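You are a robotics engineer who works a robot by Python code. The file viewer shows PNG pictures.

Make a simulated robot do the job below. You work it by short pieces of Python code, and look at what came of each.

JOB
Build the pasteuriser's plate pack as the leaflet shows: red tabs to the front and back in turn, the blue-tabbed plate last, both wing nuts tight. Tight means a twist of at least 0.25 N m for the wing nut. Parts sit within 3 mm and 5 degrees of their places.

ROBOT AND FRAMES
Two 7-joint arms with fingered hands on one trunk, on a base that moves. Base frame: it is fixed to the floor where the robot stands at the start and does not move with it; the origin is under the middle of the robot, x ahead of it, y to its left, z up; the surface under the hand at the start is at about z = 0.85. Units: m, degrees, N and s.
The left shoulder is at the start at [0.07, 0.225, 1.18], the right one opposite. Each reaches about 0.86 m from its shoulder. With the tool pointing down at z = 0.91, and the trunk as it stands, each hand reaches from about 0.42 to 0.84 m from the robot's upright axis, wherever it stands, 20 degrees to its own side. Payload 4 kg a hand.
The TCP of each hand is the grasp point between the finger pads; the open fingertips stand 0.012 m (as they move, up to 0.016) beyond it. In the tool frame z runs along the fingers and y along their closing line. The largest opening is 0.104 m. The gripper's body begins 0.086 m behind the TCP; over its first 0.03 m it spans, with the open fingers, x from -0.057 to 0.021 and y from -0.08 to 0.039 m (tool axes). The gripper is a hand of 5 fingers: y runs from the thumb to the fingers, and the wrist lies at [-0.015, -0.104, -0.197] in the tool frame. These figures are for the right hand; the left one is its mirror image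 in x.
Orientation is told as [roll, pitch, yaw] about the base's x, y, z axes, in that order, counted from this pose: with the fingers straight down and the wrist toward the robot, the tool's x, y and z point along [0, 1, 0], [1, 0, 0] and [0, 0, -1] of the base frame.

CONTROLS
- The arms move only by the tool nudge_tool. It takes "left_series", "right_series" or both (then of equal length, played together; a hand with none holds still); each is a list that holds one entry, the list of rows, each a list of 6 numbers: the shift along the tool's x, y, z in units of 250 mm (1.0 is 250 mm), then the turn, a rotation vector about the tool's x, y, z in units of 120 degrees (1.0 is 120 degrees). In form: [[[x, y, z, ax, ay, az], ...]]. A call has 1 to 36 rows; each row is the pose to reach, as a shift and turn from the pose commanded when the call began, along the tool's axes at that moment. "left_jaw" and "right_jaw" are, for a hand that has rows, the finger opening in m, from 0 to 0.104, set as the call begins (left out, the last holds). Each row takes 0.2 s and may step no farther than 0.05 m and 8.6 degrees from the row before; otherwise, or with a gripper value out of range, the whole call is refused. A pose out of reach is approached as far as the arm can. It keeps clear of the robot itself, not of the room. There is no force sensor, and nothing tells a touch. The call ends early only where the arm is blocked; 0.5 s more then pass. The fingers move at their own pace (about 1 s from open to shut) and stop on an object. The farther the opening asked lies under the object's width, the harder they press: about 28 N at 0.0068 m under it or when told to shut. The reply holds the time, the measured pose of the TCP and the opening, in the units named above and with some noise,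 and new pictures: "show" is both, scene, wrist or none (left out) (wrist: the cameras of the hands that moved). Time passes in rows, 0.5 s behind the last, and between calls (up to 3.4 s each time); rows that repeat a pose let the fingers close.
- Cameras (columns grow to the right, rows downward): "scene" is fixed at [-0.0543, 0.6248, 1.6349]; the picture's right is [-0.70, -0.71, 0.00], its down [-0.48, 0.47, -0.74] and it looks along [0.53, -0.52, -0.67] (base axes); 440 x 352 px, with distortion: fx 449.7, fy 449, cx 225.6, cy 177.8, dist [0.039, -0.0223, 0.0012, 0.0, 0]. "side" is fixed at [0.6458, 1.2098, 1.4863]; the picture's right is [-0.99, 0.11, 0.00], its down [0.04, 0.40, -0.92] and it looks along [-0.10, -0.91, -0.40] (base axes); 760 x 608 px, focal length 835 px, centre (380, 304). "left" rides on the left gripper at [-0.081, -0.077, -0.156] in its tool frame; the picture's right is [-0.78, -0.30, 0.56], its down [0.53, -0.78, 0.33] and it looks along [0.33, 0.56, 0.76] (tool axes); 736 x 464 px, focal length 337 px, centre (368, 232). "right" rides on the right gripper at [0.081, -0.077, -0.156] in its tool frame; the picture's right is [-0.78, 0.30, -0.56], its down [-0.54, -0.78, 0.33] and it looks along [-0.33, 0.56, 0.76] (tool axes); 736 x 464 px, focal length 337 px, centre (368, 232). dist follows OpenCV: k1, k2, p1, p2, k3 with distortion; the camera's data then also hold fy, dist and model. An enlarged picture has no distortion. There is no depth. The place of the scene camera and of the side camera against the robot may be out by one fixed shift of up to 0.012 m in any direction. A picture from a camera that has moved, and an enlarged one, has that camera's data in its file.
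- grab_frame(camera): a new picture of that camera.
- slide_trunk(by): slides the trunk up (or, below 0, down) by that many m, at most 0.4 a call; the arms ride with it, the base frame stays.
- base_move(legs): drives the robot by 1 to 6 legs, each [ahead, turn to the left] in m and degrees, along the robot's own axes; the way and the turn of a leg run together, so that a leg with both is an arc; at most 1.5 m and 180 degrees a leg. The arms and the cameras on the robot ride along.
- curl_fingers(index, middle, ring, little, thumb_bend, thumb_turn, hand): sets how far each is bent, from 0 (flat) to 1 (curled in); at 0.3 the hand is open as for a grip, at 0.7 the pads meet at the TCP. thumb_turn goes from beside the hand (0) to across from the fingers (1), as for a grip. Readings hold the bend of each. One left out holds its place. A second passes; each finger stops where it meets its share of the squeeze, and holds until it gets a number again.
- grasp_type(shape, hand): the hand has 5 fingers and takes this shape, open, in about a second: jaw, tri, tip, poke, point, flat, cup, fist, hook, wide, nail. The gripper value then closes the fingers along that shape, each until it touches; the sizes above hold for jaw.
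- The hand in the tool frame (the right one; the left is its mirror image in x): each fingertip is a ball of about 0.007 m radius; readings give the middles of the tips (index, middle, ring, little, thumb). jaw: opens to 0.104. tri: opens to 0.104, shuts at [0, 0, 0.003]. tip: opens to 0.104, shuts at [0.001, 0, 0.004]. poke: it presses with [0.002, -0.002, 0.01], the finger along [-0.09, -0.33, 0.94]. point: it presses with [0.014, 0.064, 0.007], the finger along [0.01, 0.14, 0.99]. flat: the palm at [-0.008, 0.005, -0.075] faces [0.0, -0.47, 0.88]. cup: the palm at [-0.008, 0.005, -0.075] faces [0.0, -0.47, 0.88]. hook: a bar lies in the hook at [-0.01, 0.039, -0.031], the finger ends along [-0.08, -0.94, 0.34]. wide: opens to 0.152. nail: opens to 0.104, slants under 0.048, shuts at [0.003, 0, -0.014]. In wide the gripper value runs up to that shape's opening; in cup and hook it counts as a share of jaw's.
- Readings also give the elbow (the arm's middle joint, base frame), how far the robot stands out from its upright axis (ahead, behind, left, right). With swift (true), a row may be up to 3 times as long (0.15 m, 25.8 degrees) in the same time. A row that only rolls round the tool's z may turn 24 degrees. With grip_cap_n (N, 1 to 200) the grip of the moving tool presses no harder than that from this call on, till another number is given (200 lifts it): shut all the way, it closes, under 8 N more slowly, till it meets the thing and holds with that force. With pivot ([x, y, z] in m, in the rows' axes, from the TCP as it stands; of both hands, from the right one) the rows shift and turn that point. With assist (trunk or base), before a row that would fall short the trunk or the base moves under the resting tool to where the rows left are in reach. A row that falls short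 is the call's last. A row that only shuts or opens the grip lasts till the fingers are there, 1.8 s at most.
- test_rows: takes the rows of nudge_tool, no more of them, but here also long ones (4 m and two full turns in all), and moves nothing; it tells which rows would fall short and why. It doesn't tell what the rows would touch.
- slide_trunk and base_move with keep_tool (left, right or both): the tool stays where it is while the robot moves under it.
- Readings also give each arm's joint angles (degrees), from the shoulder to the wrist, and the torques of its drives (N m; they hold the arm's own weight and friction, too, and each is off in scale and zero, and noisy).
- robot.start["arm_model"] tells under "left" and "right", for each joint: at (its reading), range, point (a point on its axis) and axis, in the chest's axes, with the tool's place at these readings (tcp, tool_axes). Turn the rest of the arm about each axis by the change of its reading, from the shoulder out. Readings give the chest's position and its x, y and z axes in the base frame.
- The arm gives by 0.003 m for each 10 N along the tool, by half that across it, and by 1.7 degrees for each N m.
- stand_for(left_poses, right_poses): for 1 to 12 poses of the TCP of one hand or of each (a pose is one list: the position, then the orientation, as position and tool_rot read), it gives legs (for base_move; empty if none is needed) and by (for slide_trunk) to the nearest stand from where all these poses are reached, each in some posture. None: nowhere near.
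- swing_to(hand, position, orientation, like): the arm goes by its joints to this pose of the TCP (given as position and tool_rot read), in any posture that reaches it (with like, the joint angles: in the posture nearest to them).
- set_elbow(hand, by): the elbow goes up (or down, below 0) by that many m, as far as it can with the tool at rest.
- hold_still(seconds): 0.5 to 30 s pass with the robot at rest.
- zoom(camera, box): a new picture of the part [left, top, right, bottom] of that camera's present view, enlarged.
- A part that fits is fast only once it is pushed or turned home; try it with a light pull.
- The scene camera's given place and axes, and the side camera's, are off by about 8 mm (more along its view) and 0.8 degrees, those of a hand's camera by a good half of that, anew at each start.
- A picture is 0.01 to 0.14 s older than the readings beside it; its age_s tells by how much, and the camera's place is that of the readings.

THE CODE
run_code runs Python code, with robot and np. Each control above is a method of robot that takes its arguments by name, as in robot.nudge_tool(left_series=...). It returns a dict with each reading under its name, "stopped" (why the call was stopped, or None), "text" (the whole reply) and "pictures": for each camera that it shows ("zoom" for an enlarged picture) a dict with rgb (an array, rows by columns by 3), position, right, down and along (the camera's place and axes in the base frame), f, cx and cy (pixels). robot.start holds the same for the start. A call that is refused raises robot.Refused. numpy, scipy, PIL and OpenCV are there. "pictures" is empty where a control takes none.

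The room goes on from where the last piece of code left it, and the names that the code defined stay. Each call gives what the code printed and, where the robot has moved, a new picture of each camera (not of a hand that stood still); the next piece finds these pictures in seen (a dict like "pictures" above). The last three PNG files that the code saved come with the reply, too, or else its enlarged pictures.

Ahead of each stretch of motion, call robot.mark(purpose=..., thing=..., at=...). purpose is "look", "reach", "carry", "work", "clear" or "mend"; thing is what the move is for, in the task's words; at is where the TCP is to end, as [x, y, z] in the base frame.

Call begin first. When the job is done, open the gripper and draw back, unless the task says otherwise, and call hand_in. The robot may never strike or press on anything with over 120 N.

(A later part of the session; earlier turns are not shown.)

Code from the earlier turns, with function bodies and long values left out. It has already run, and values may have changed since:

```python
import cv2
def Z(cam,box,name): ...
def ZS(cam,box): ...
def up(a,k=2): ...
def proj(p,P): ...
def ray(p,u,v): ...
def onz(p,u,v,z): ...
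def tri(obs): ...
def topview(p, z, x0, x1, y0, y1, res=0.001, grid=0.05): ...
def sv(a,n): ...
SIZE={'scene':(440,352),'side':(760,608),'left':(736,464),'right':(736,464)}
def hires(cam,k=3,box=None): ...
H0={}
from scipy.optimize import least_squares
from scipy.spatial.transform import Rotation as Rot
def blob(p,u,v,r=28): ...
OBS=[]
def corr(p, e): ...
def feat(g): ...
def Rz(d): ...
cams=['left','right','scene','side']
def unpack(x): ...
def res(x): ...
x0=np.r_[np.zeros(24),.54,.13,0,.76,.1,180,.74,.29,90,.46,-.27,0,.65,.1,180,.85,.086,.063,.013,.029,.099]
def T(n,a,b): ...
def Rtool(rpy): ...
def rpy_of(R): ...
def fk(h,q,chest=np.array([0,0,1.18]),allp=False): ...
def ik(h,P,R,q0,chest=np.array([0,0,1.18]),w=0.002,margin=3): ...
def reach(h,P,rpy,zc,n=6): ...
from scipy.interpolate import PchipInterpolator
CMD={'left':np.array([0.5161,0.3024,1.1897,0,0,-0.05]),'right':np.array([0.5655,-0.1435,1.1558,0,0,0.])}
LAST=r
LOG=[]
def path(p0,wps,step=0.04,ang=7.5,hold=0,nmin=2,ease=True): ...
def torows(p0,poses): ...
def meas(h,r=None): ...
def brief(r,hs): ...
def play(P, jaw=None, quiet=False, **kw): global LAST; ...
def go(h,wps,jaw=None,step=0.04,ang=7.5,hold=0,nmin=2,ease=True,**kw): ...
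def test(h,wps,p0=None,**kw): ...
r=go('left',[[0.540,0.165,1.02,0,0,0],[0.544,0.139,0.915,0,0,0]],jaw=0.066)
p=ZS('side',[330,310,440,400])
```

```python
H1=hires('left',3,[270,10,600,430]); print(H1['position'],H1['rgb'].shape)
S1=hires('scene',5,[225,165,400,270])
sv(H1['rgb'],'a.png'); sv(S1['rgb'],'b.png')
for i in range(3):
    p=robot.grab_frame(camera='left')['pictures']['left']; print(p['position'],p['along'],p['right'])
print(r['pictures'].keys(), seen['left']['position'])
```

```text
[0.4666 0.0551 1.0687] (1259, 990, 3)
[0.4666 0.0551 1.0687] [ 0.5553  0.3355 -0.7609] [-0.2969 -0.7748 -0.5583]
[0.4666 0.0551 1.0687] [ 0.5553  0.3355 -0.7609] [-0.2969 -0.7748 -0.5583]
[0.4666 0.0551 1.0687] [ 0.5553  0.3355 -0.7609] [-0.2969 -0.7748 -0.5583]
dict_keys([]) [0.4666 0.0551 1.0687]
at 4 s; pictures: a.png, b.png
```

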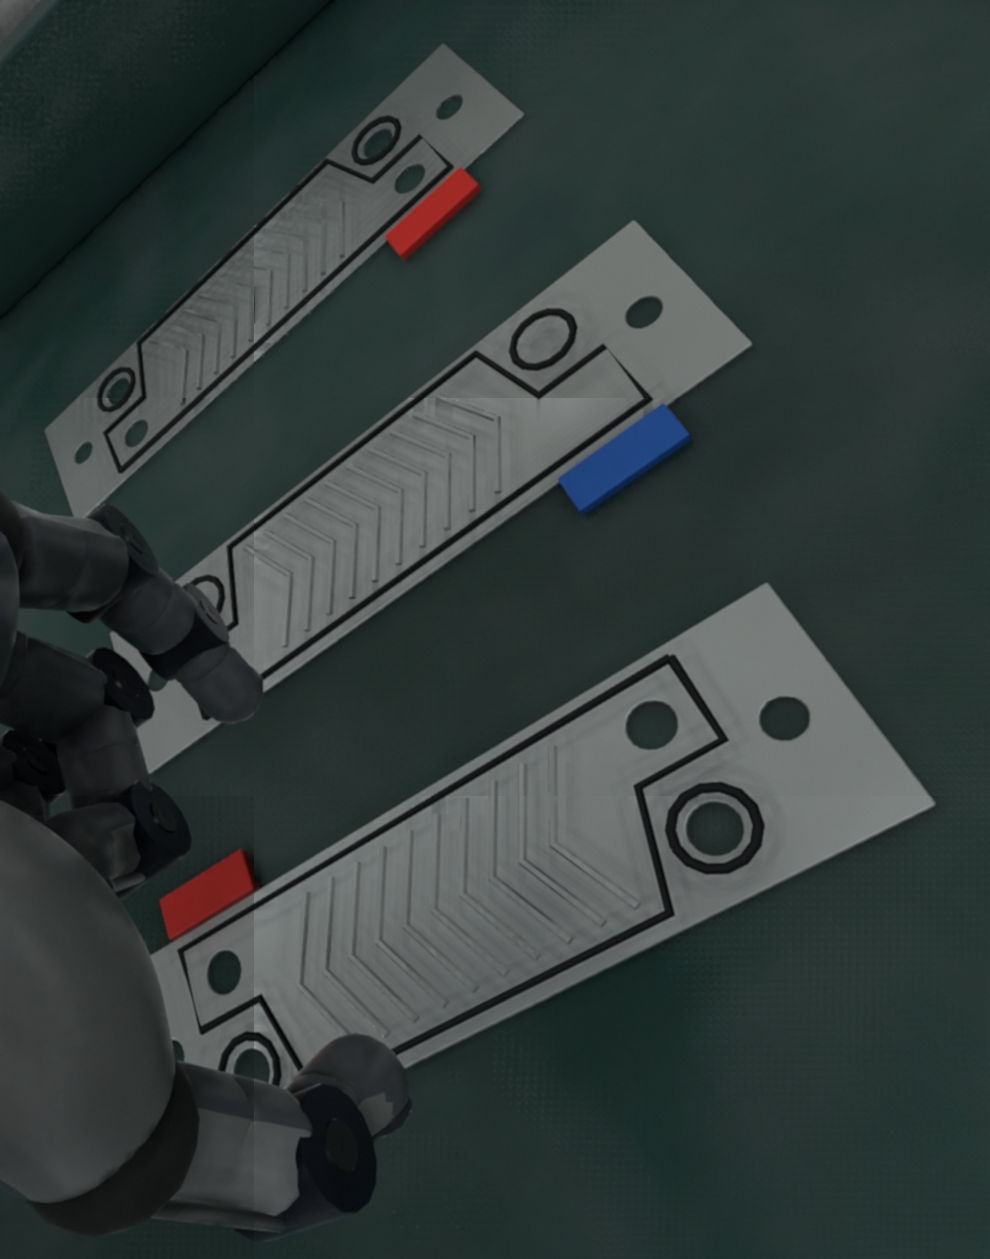

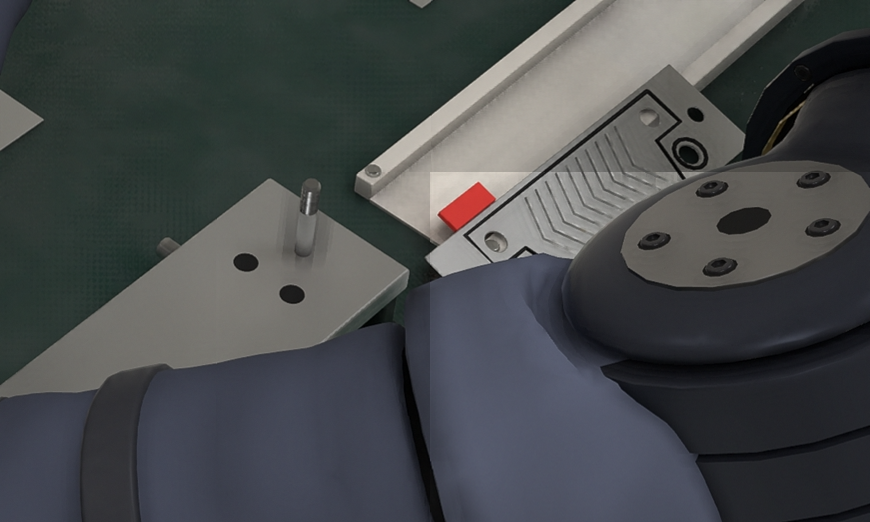

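```python
r=robot.hold_still(seconds=0.5); LAST=r; brief(r,['left']); print(r['text'])
p=robot.grab_frame(camera='left')['pictures']['left']; print(p['position'],p['along'],p['right'])
for rr in [robot.start,r]:
    ch=np.array(rr['chest position']); P,R=fk('left',rr['left_joint angles'],ch); print(P,rpy_of(R),rr['left_position'])
```

```text
left t 4.1 at [ 0.5439  0.1371  0.913   0.      0.     -0.1   ] err mm [-0.1 -1.9 -2. ] deg [ 0.   0.  -0.1] gap 0.0659 stopped None
   tips [-0.0005, 0.0404, 0.0004] [0.0091, -0.0044, -0.0469] [-0.0008, -0.0401, -0.0008] q [58.1, 39.8, -64.4, 113.8, 35.8, -86.5, 63.4] chest z 1.1828
   tau [14.22, 0.87, 6.06, 2.05, -0.88, 0.29, 0.01]
time: 4.1
left_position: [0.5439, 0.1371, 0.913]
left_tool_rot: [0.0, 0.0, -0.1]
left_finger_gap: 0.0659
left_shape: nail
left_bend: [0.46, 0.93, 0.95, 0.96, 0.41, 1.0]
left_fingertips: [[-0.0005, 0.0404, 0.0004], [0.0091, -0.0044, -0.0469], [0.0253, -0.0071, -0.0557], [0.0367, -0.0094, -0.0621], [-0.0008, -0.0401, -0.0008]]
left_joint angles: [58.1, 39.8, -64.4, 113.8, 35.8, -86.5, 63.4]
left_joint torques: [14.22, 0.87, 6.06, 2.05, -0.88, 0.29, 0.01]
left_elbow: [0.2993, 0.4224, 1.0503]
right_position: [0.5658, -0.1435, 1.1554]
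right_tool_rot: [0.0, 0.0, 0.0]
right_finger_gap: 0.1033
right_shape: jaw
right_bend: [0.3, 0.3, 0.3, 0.3, 0.3, 0.97]
right_fingertips: [[0.0052, 0.0577, 0.0026], [-0.0113, 0.0591, 0.0038], [-0.0277, 0.0591, -0.0005], [-0.0429, 0.0573, -0.0186], [0.0005, -0.0595, 0.0019]]
right_joint angles: [88.1, 34.0, -55.8, 102.5, -119.5, 104.9, -125.1]
right_joint torques: [17.23, 0.15, 6.09, 0.09, -0.72, -0.56, 0.0]
right_elbow: [0.3512, -0.3993, 1.1851]
trunk travel left (down, up): [-0.675, 0.265]
robot x, y, heading: [0.0005, 0.0008, 0.2]
stands out: [0.642, 0.27, 0.497, 0.474]
chest position: [-0.0, -0.0007, 1.1828]
chest axes: [[1.0, 0.0, -0.0002], [0.0, 1.0, 0.0], [0.0002, 0.0, 1.0]]
[0.4664 0.0551 1.069 ] [ 0.5558  0.335  -0.7608] [-0.297  -0.7748 -0.5582]
[0.5163 0.3022 1.1894] [ 0.0325  0.0522 -0.0337] [0.5162, 0.3024, 1.1896]
[0.5435 0.136  0.9142] [-0.0362  0.0613  0.0062] [0.5439, 0.1371, 0.913]
at 4 s; pictures: scene, side
```

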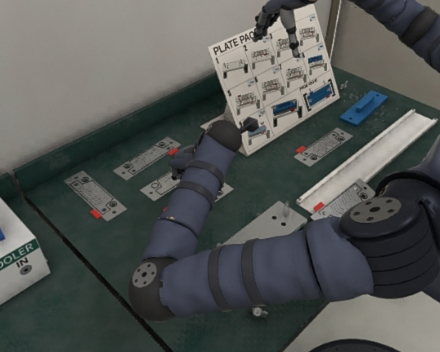

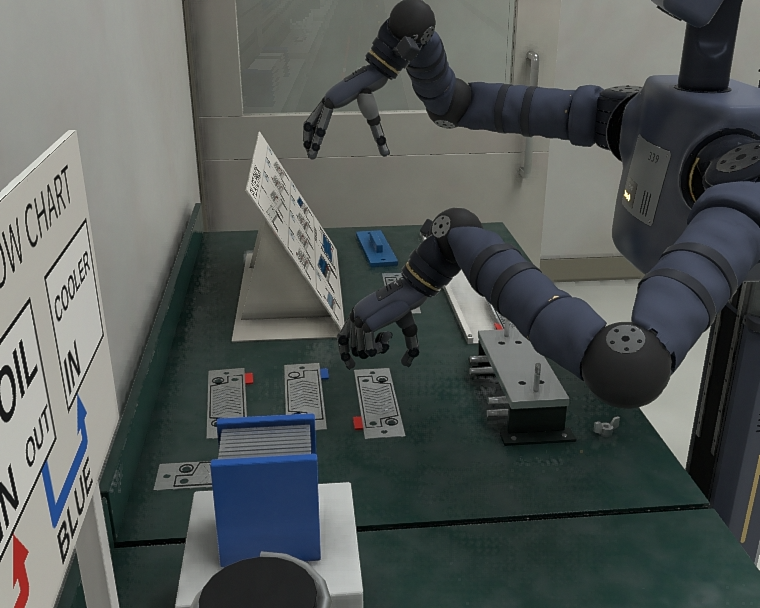

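```python
VIEWS={'left0':H0['left'],'right0':H0['right'],'scene0':H0['scene'],'side0':H0['side'],'left1':H1}
OB2=[(c+'0',o,k,u,v) for c,o,k,u,v in OBS]
def addobs(vn,d):
    for o in d:
        for k,(u,v) in d[o].items():
            if k[0]!='K': u,v=blob(VIEWS[vn],u,v,45)
            OB2.append((vn,o,k,u,v))
addobs('left1',{'B':dict(H1=(449,106),P1=(410,178),P2=(136,433),H2=(84,452),K1=(524,114),K2=(443,43),K3=(45,429)),'U':dict(H1=(644,311),K1=(752,343),K2=(634,220)),
 'A':dict(H2=(784,718),P2=(651,724),P1=(224,972),K4=(767,582),K3=(936,804))})
def bundle():
    vn=[v for v in VIEWS if VIEWS[v]['cam'] in('left','right')]
    def res(x):
        E,O,z,g=unpack(x); F=feat(g); D={v:x[45+6*i:51+6*i] for i,v in enumerate(vn)}
        Q={v:corr(VIEWS[v],E[VIEWS[v]['cam']]+D.get(v,0)) for v in VIEWS}; r=[]
        for c,o,k,u,v in OB2:
            P=np.array([O[o][0],O[o][1],z])+Rz(O[o][2])@F[k]
            r+=list((proj(Q[c],P)[0]-[u,v])/(1.0 if k[0]=='K' else 0.5))
        for c in cams:
            s=(0.003,0.005) if c in('left','right') else (0.008,0.009)
            r+=list(E[c][:3]/s[0])+list(E[c][3:]/s[1])
        for v in vn: r+=list(D[v][:3]/0.0007)+list(D[v][3:]/0.0012)
        return np.array(r)
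    s=least_squares(res,np.r_[x0,np.zeros(6*len(vn))],x_scale='jac'); 
    print(*unpack(s.x),np.sqrt(np.mean(s.fun**2)),s.x[45:].reshape(-1,6),sep='\n'); print(np.sqrt(np.diag(np.linalg.inv(s.jac.T@s.jac)))[:45]); return s
s=bundle(); E,O,z,g=unpack(s.x)
def tool2w(m,v): return m[:3]+np.atleast_2d(v)@Rtool(m[3:]).T
def drawball(im,p,P,rad,col=(255,255,0)):
    uv=proj(p,P)[0]; d=np.asarray(P).ravel()-p['position']; n=d/np.linalg.norm(d)
    a=np.cross(n,[0,0,1.]); a/=np.linalg.norm(a); b=np.cross(n,a); th=np.linspace(0,2*np.pi,40)
    for u in proj(p,np.asarray(P).ravel()+rad*(np.outer(np.cos(th),a)+np.outer(np.sin(th),b))): cv2.circle(im,(int(u[0]),int(u[1])),1,col,-1)
tips=tool2w(meas('left'),LAST['left_fingertips'])
ims=[]
for c,b in [('left',[300,210,430,290]),('left',[330,340,460,420]),('side',[335,325,430,385])]:
    p=corr(ZS(c,b),E[c]); im=np.clip(p['rgb']*1.6,0,255).astype(np.uint8)
    for i in(0,4): drawball(im,p,tips[i],0.007)
    ims.append(im)
for n,im in zip('abc',ims): sv(im,n+'.png')
```

```text
{'left': array([-0.0013, -0.0012,  0.0007, -0.0021, -0.0026,  0.0001]), 'right': array([-0.0006,  0.0033, -0.0006,  0.0072,  0.0004, -0.002 ]), 'scene': array([-0.0094,  0.0003, -0.0003,  0.0014,  0.0051,  0.0031]), 'side': array([-0.004 , -0.0035,  0.0015, -0.0096, -0.0057, -0.0015])}
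{'A': array([0.5441, 0.1389, 0.1252]), 'B': array([  0.767 ,   0.1158, 184.0085]), 'C': array([ 0.7456,  0.2986, 89.8638]), 'D': array([ 0.4601, -0.2629, -1.4784]), 'U': array([  0.6527,   0.1107, 181.0971])}
0.8537852668652253
[0.0853 0.0622 0.013  0.0278 0.0981]
0.40640639293886716
[[-0.0001 -0.0001  0.0001 -0.0001 -0.0004  0.0002]
 [-0.      0.0002 -0.      0.0004  0.     -0.0001]
 [ 0.0001  0.     -0.0001 -0.      0.0002 -0.0002]]
[0.0021 0.0021 0.002  0.0019 0.0015 0.0021 0.0022 0.0021 0.0021 0.0023 0.0026 0.0024 0.0029 0.0026 0.003  0.0014 0.0021 0.0018 0.0036 0.0024 0.0037 0.0006
 0.0024 0.0013 0.0021 0.0021 0.1496 0.0023 0.0022 0.1567 0.0023 0.0022 0.1659 0.0023 0.0024 0.1677 0.0022 0.0021 0.1599 0.0024 0.0002 0.0002 0.0001 0.0001
 0.0003]
at 4 s; pictures: a.png, b.png, c.png
```

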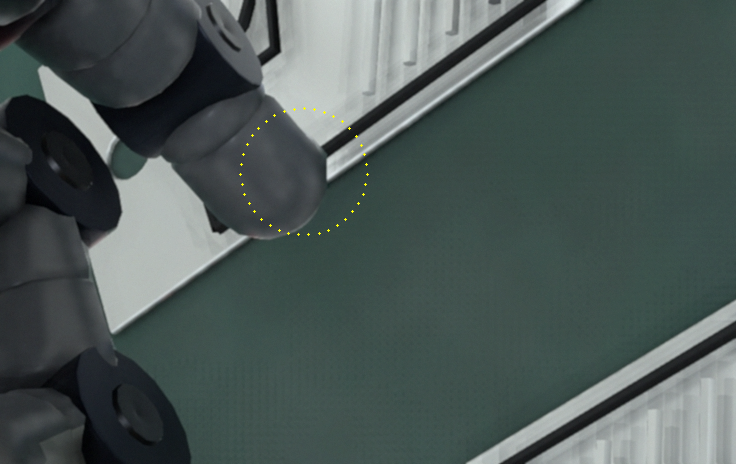

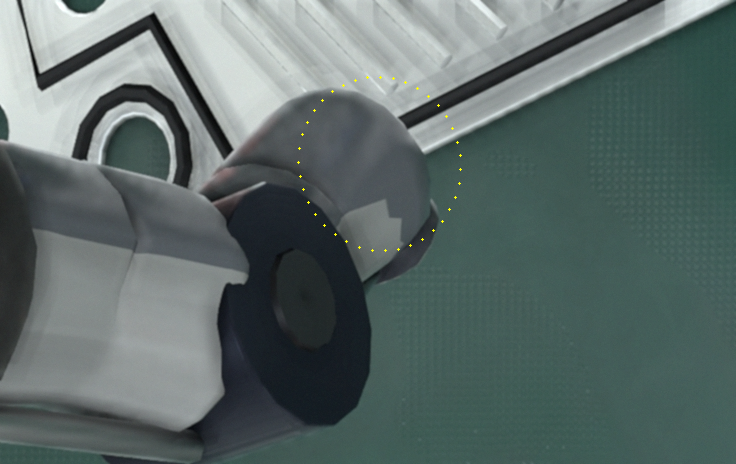

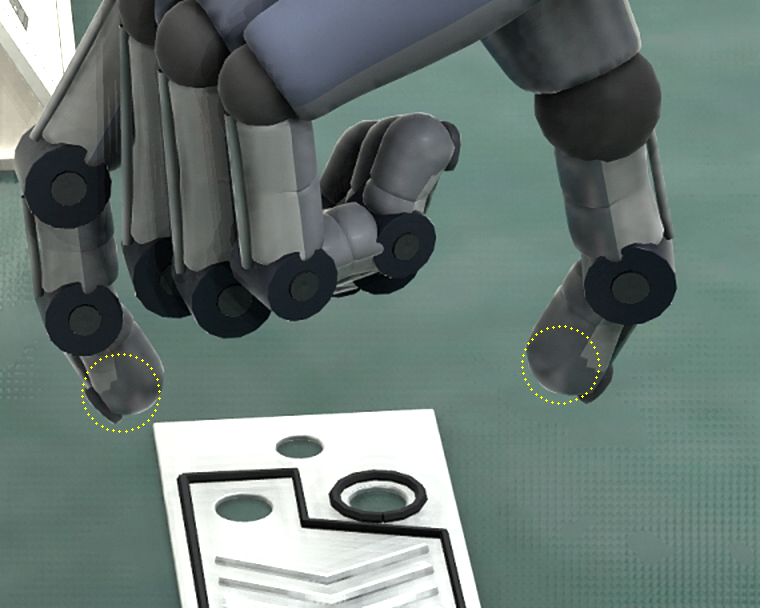

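```python
TIPS=[]  # (picture, cam, point, u, v, view for pose noise)
for (c,b),pts in zip([('left',[300,210,430,290]),('left',[330,340,460,420]),('side',[335,325,430,385])],[[(0,265,176)],[(4,346,174)],[(0,125,377),(4,564,356)]]):
    p=ZS(c,b)
    for i,u,v in pts: TIPS.append((p,c,tips[i],u,v))
rt=tool2w(meas('right'),LAST['right_fingertips'])
ims=[]; PZ=[]
for c,b in [('right',[370,170,470,235]),('right',[295,375,395,440]),('side',[295,110,400,170]),('scene',[245,5,319,64])]:
    p0=ZS(c,b); PZ.append(p0); p=corr(p0,E[c]); im=np.clip(p['rgb']*1.6,0,255).astype(np.uint8)
    for i in range(5): drawball(im,p,rt[i],0.007)
    ims.append(im)
sv(np.vstack(ims[:2]),'a.png'); sv(ims[2],'b.png'); sv(up(ims[3]),'c.png')
```

```text
at 4 s; pictures: a.png, b.png, c.png
```

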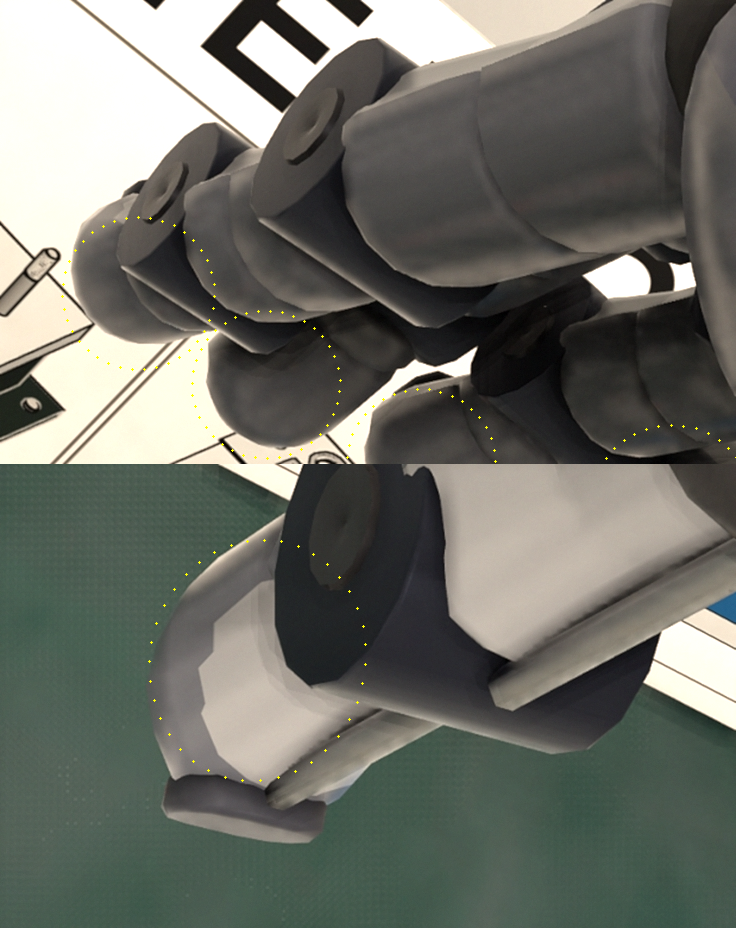

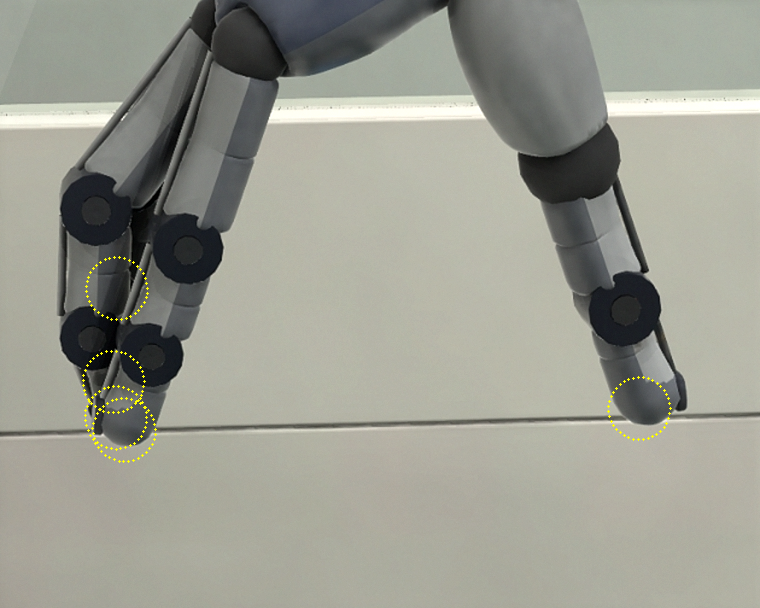

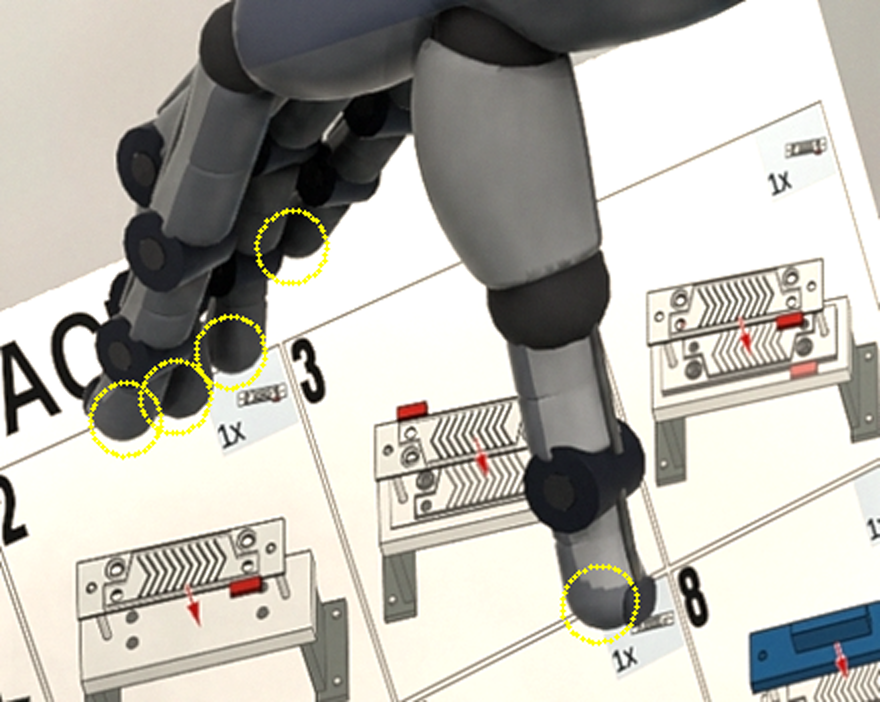

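```python
TIPS+=[(PZ[0],'right',rt[0],146,269),(PZ[0],'right',rt[1],279,374),(PZ[1],'right',rt[4],258,196),(PZ[2],'side',rt[0],128,415),(PZ[2],'side',rt[4],644,393),
 (PZ[3],'scene',rt[0],62,203),(PZ[3],'scene',rt[1],89,192),(PZ[3],'scene',rt[2],116.5,170),(PZ[3],'scene',rt[4],301.5,296)]
def bundle():
    vn=[v for v in VIEWS if VIEWS[v]['cam'] in('left','right')]
    def res(x,pr=False):
        E,O,z,g=unpack(x); F=feat(g); D={v:x[45+6*i:51+6*i] for i,v in enumerate(vn)}
        Q={v:corr(VIEWS[v],E[VIEWS[v]['cam']]+D.get(v,0)) for v in VIEWS}; r=[]
        for c,o,k,u,v in OB2:
            P=np.array([O[o][0],O[o][1],z])+Rz(O[o][2])@F[k]
            r+=list((proj(Q[c],P)[0]-[u,v])/(1.0 if k[0]=='K' else 0.5))
        for p,c,P,u,v in TIPS:
            q=corr(p,E[c]); d=(P-q['position'])@q['along']; e=(proj(q,P)[0]-[u,v])*d/q['f']
            if pr: print(c,np.round(e*1000,1))
            r+=list(e/0.001)
        for c in cams:
            s=(0.003,0.005) if c in('left','right') else (0.008,0.009)
            r+=list(E[c][:3]/s[0])+list(E[c][3:]/s[1])
        for v in vn: r+=list(D[v][:3]/0.0007)+list(D[v][3:]/0.0012)
        return np.array(r)
    s=least_squares(res,np.r_[x0,np.zeros(6*len(vn))],x_scale='jac'); res(s.x,True)
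    print(*unpack(s.x),np.sqrt(np.mean(s.fun**2)),s.x[45:].reshape(-1,6),sep='\n'); print(np.sqrt(np.diag(np.linalg.inv(s.jac.T@s.jac)))[:45]); return s
s=bundle(); E,O,z,g=unpack(s.x)
```

```text
left [ 1.  -0.3]
left [-0.1  0.1]
side [-0.1  0.5]
side [ 0.3 -0.8]
right [0.2 0.6]
right [-0.2 -0.4]
right [0.2 0.2]
side [-0.1  0.2]
side [0.1 0.4]
scene [0.4 0.1]
scene [-0.5  0.1]
scene [-0.4 -0.2]
scene [-0.4 -0.1]
{'left': array([ 0.0019, -0.0014,  0.0031, -0.0026, -0.0027, -0.0006]), 'right': array([-0.0011,  0.0048,  0.0029,  0.0076,  0.0003, -0.0028]), 'scene': array([-0.0082,  0.0016,  0.0035,  0.0012,  0.0046,  0.0024]), 'side': array([-0.0038, -0.0009,  0.0046, -0.0096, -0.0065, -0.0019])}
{'A': array([0.5447, 0.1374, 0.1787]), 'B': array([  0.7676,   0.1145, 184.0645]), 'C': array([ 0.7459,  0.2972, 89.9208]), 'D': array([ 0.4611, -0.2644, -1.4224]), 'U': array([  0.6533,   0.1093, 181.1525])}
0.850324299512888
[0.0853 0.0622 0.013  0.0278 0.0981]
0.42207257561450046
[[-0.0002 -0.      0.0002 -0.0002 -0.0005  0.0002]
 [-0.0001  0.0001  0.0002  0.0005  0.     -0.0001]
 [-0.0001  0.     -0.     -0.      0.0001 -0.0002]]
[0.0006 0.0006 0.0007 0.0015 0.0014 0.0016 0.0007 0.0007 0.0009 0.002  0.0023 0.0019 0.002  0.0016 0.0016 0.0014 0.0017 0.0012 0.0023 0.0009 0.0022 0.0006
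 0.0017 0.0009 0.0005 0.0006 0.1035 0.0006 0.0006 0.1122 0.0008 0.0007 0.1233 0.0006 0.0009 0.1275 0.0005 0.0006 0.1167 0.0007 0.0001 0.0001 0.0001 0.0001
 0.0002]
at 4 s; pictures: none, as the robot has not moved
```

```python
def C(cam,box): return corr(ZS(cam,box),E[cam])
def around(cam,P,half):
    p=corr(robot.grab_frame(camera=cam)['pictures'][cam],E[cam]); u,v=proj(p,P)[0]; W,H=SIZE[cam]
    w=max(half*p['f']/((np.array(P)-p['position'])@p['along']),W/12); h=w*H/W
    u=np.clip(u,w,W-w); v=np.clip(v,h,H-h)
    return C(cam,[float(u-w),float(v-h),float(u+w),float(v+h)])
def br(a,k=1.4): return np.clip(a*k,0,255).astype(np.uint8)
r=go('left',[[0.5447,0.1398,0.868,0,0,0.25]],jaw=0.050,step=0.02)
print(r['left_bend'])
p=around('side',[0.545,0.137,0.87],0.05); sv(up(p['rgb'],1.6),'a.png')
p=around('left',[0.545,0.137,0.855],0.06); sv(up(br(p['rgb']),1.5),'b.png')
```

```text
left t 5.5 at [ 0.5446  0.1399  0.8678  0.      0.     -0.1   ] err mm [-0.1  0.1 -0.2] deg [ 0.   0.  -0.3] gap 0.0497 stopped None
   tips [-0.0011, 0.0317, -0.0121] [0.0091, -0.0044, -0.0469] [0.0, -0.0317, -0.013] q [53.3, 40.1, -66.3, 111.3, 30.8, -81.1, 63.8] chest z 1.1828
   tau [13.26, 1.18, 5.53, 2.92, -0.95, 0.35, 0.07]
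[0.58, 0.93, 0.95, 0.96, 0.38, 1.0]
at 6 s; pictures: scene, left, side, a.png, b.png
```

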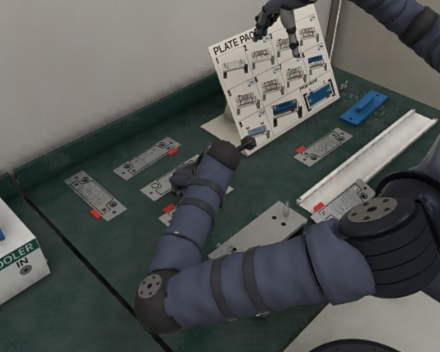

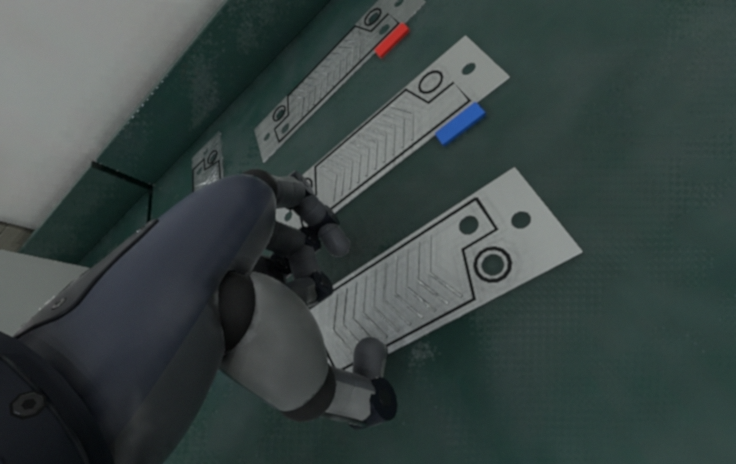

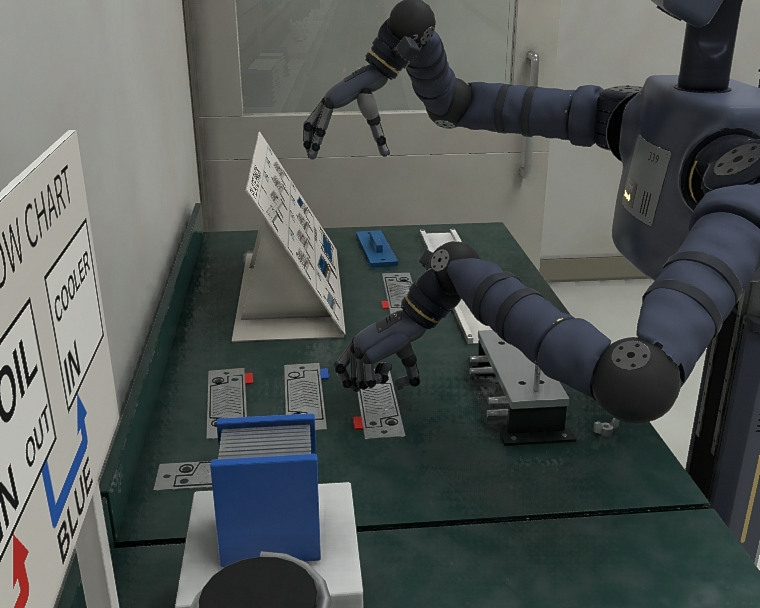

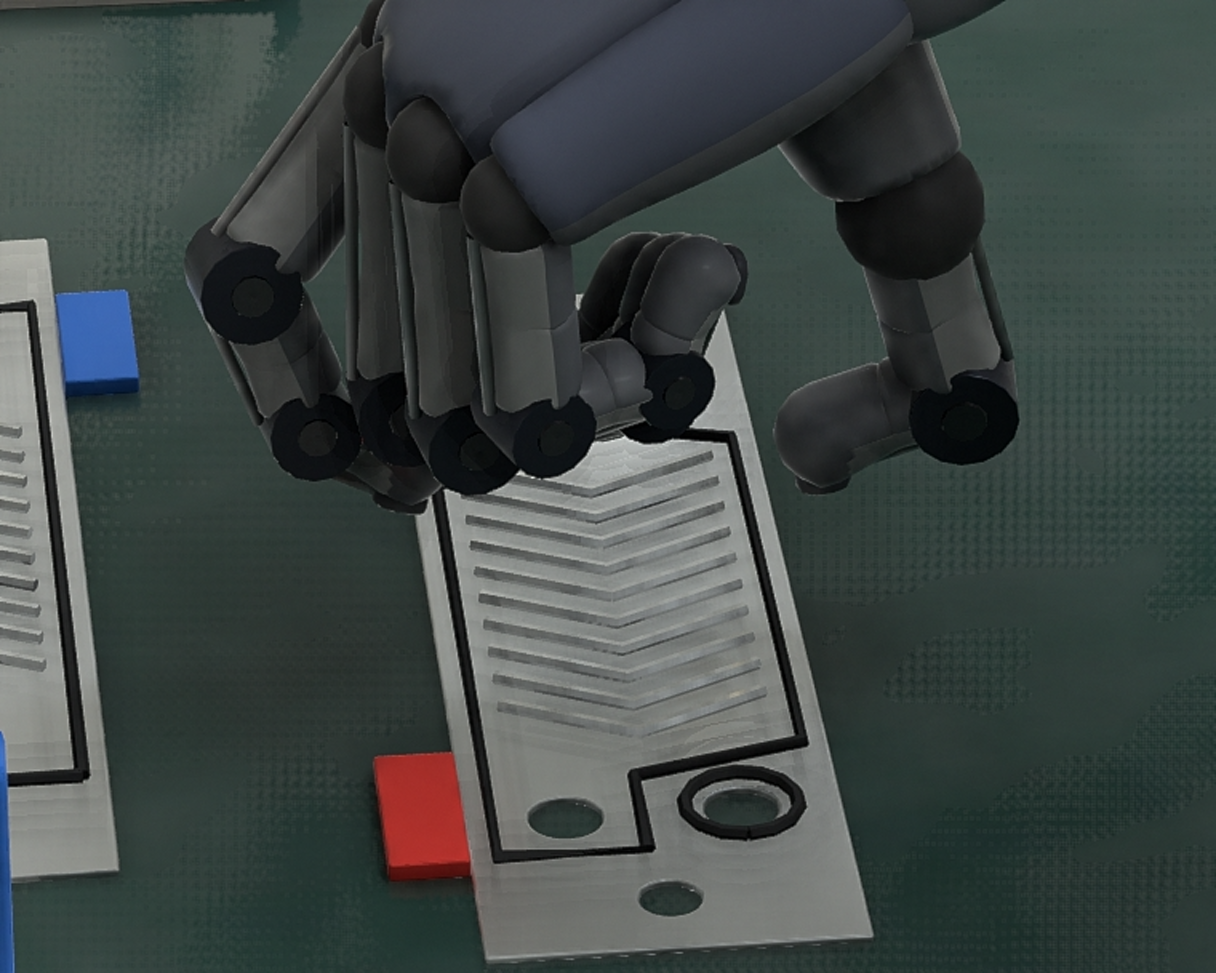

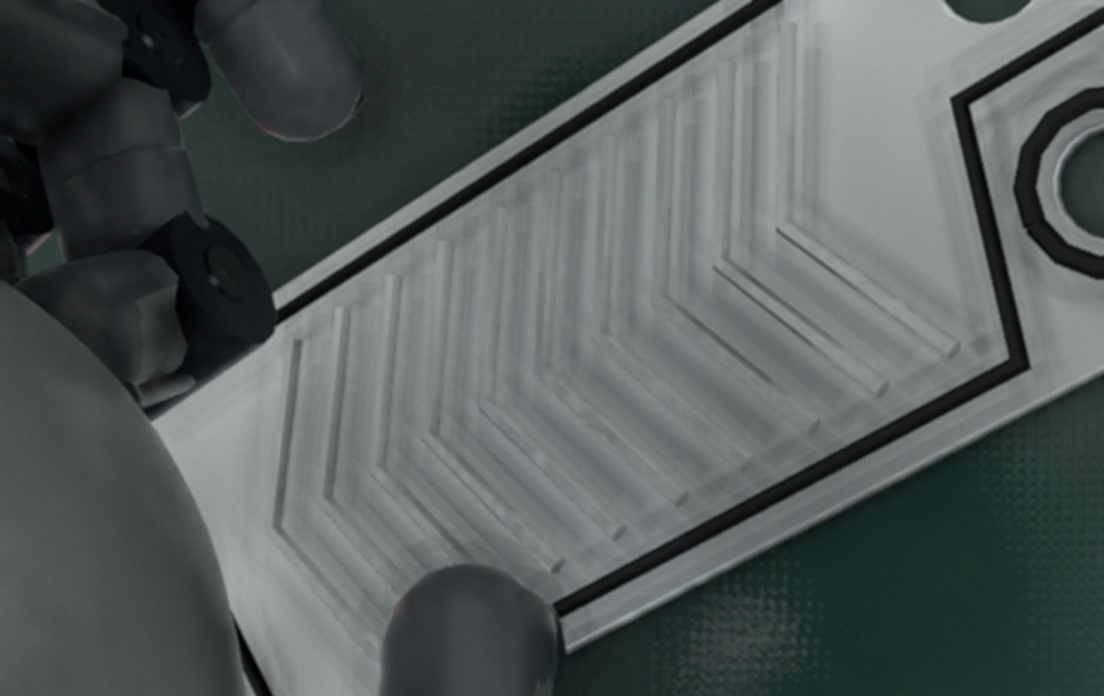

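```python
p=around('side',[0.545,0.137,0.87],0.05)
m=meas('left'); tips=tool2w(m,LAST['left_fingertips'])
k=5; x0_,y0_=215,225; im=up(br(p['rgb'][y0_:y0_+115,x0_:x0_+400],1.9),k//2+1) 
k=3
q=dict(p); q['f']=p['f']*k; q['cx']=(p['cx']-x0_)*k; q['cy']=(p['cy']-y0_)*k
for i in(0,4): drawball(im,q,tips[i],0.007)
sv(im,'a.png'); print(proj(q,tips[[0,4]]))
def ony(p,u,v,y):
    d=ray(p,u,v); return p['position']+d*(y-p['position'][1])/d[1]
QN=q
p2=around('scene',[0.545,0.137,0.87],0.05); sv(up(br(p2['rgb']),2),'b.png')
H2=hires('left',3,[280,150,600,430]); sv(br(H2['rgb']),'c.png')
```

```text
[[113.652  161.1273]
 [889.7333 119.4591]]
at 6 s; pictures: a.png, b.png, c.png
```

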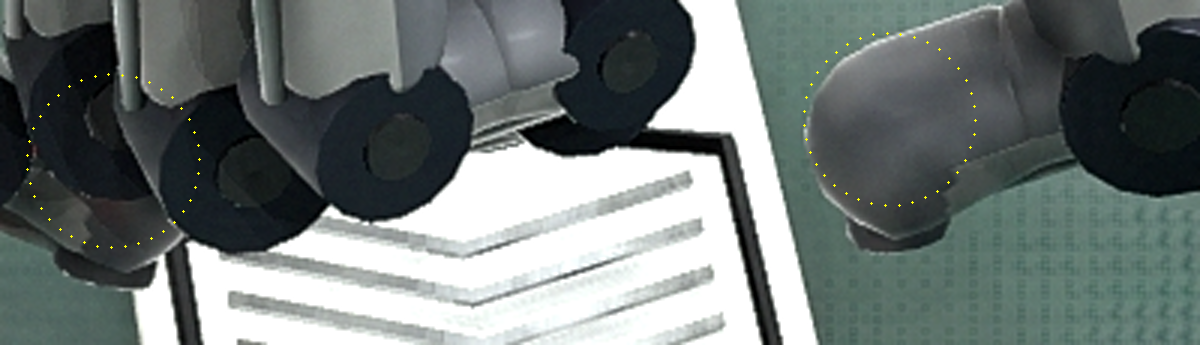

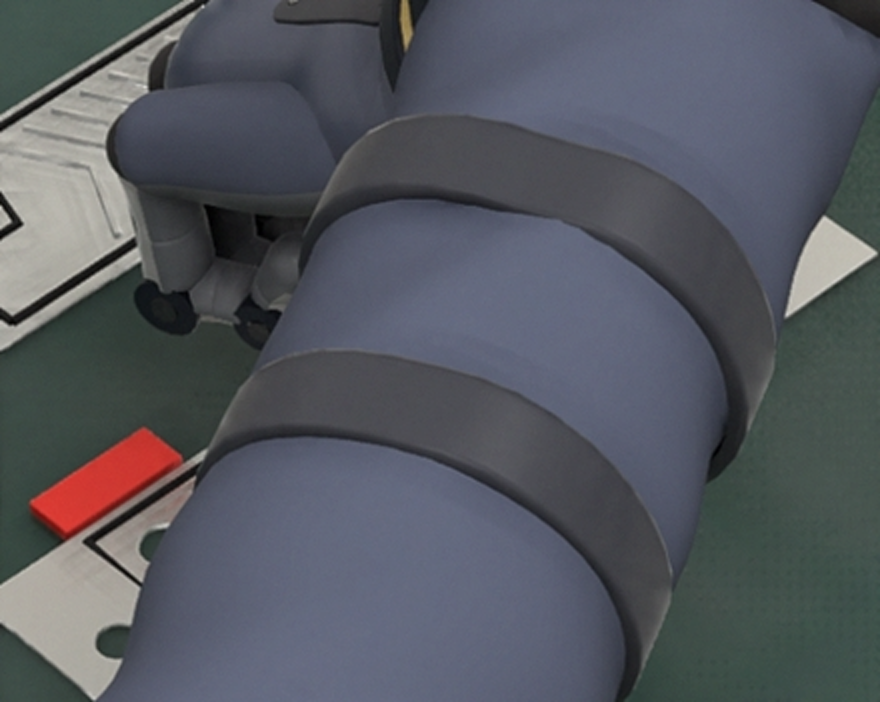

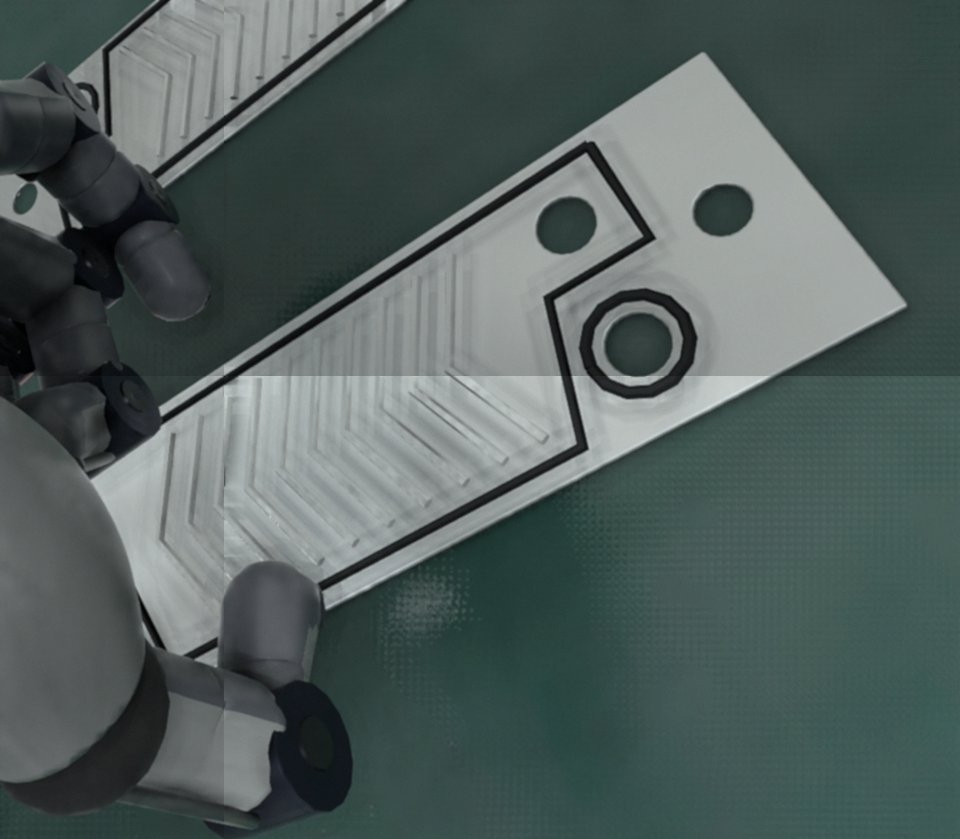

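```python
q=corr(H2,E['left'])
for n,uv in [('H2',blob(H2,723,209,50)),('P2',blob(H2,566,225,50)),('K4',(703,52)),('K3',(907,305))]:
    print(n,onz(q,*uv,0.8503), np.r_[O['A'][:2],0]+Rz(O['A'][2])@feat(g)[n])
r=go('left',[[0.5447,0.1380,0.8475,0,0,0.4]],jaw=0.054,step=0.005)
print(r['left_bend'])
p=around('side',[0.545,0.137,0.86],0.05); sv(up(br(p['rgb'][150:450,100:660]),2),'a.png')
p=around('left',[0.545,0.137,0.855],0.06); sv(up(br(p['rgb']),1.5),'b.png')
```

```text
H2 [0.5453 0.0542 0.8503] [0.5449 0.0521 0.    ]
P2 [0.5582 0.0774 0.8503] [0.5579 0.0752 0.    ]
K4 [0.5735 0.0415 0.8503] [0.5727 0.0393 0.    ]
K3 [0.5175 0.0412 0.8503] [0.5172 0.0392 0.    ]
left t 7.1 at [ 0.5456  0.1372  0.8482  0.1    -0.1     0.5   ] err mm [ 0.9 -0.8  0.7] deg [ 0.1 -0.1  0.1] gap 0.0537 stopped None
   tips [0.0, 0.0346, -0.0099] [0.0091, -0.0044, -0.0469] [0.0002, -0.035, -0.011] q [51.5, 39.1, -67.1, 109.6, 28.3, -79.4, 64.7] chest z 1.1829
   tau [11.14, 0.79, 4.49, 1.91, -0.56, 0.3, -0.05]
[0.55, 0.93, 0.95, 0.96, 0.38, 1.0]
at 7 s; pictures: scene, left, side, a.png, b.png
```

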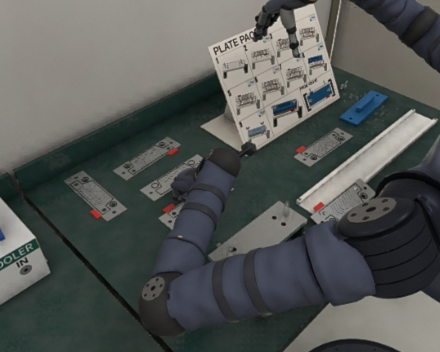

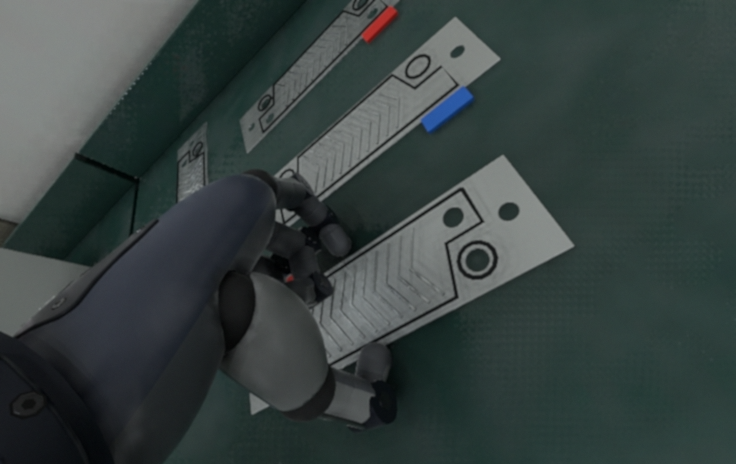

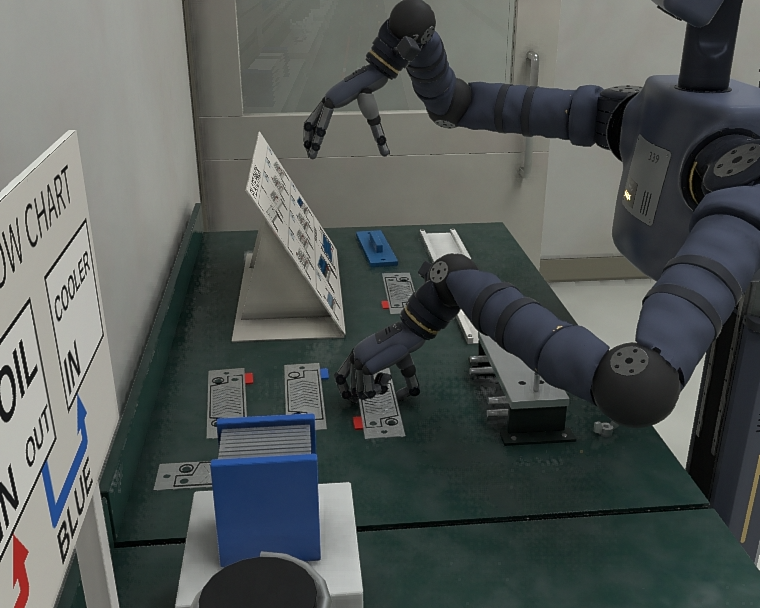

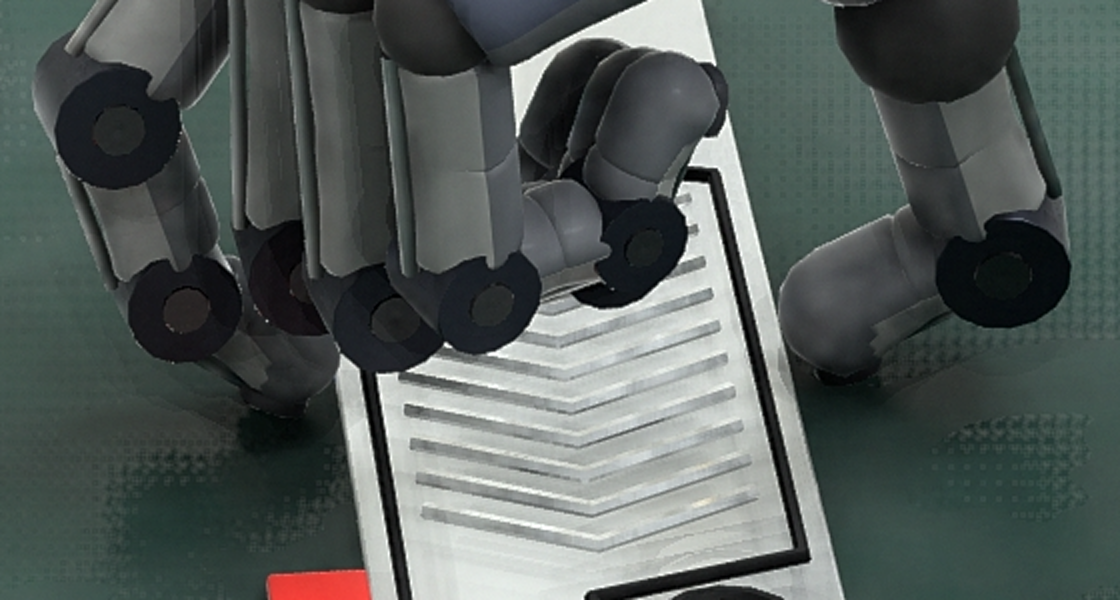

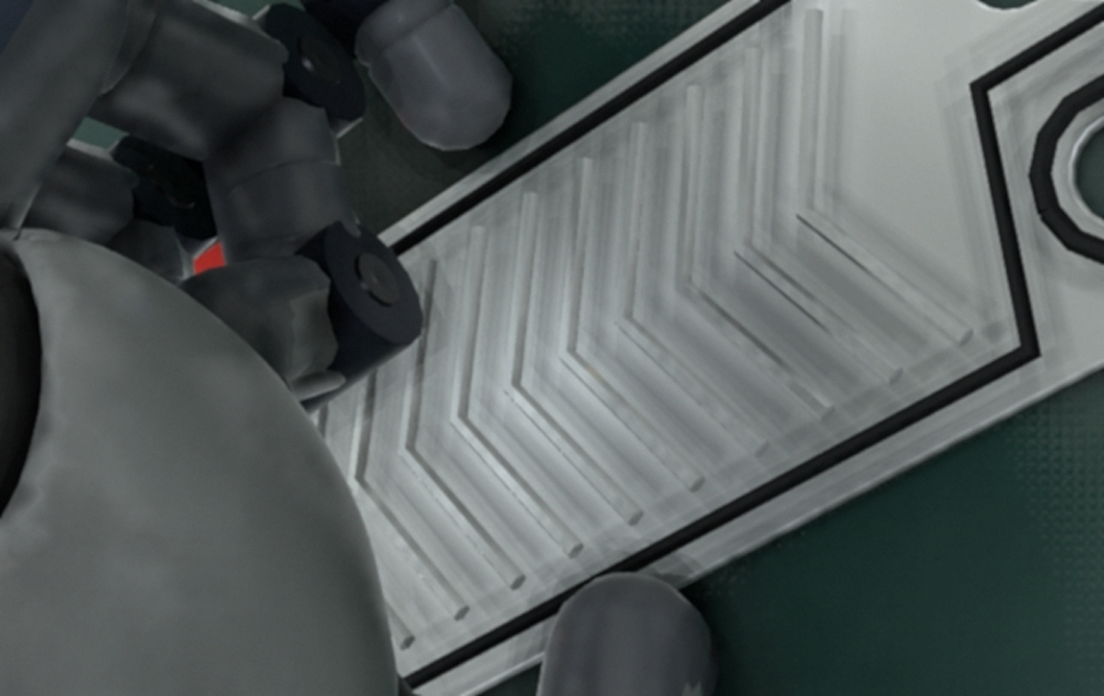

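```python
r=go('left',[[0.5447,0.1380,0.8445,0,0,0.4]],step=0.005,nmin=1)
r=go('left',[[0.5447,0.1380,0.8435,0,0,0.4]],jaw=0.0,grip_cap_n=7,nmin=1,hold=2)
print(r['left_bend'])
p=around('side',[0.545,0.137,0.86],0.05); sv(up(br(p['rgb'][150:450,100:660]),2),'a.png')
p=around('left',[0.545,0.137,0.855],0.06); sv(up(br(p['rgb']),1.5),'b.png')
```

```text
left t 7.8 at [ 0.5455  0.1371  0.8479  0.     -0.2     0.6   ] err mm [ 0.8 -0.9  3.4] deg [ 0.  -0.2  0.2] gap 0.0536 stopped None
   tips [0.0, 0.0346, -0.0099] [0.0091, -0.0044, -0.0469] [0.0002, -0.035, -0.011] q [51.4, 39.1, -67.1, 109.5, 28.1, -79.3, 64.8] chest z 1.1815
   tau [10.65, 0.22, 3.26, 1.39, -0.24, 0.14, -0.05]
left t 8.9 at [ 0.5464  0.1369  0.8466 -0.1    -0.3     0.3   ] err mm [ 1.7 -1.1  3.1] deg [-0.1 -0.3 -0.1] gap 0.0495 stopped None
   tips [-0.0013, 0.0318, -0.013] [0.0085, -0.0031, -0.0531] [-0.0015, -0.0322, -0.0141] q [51.2, 39.1, -67.2, 109.4, 27.8, -79.0, 64.8] chest z 1.1816
   tau [10.77, 1.27, 3.95, 1.97, -0.36, -0.17, -0.05]
[0.58, 0.96, 0.98, 0.99, 0.38, 1.0]
at 9 s; pictures: scene, left, side, a.png, b.png
```

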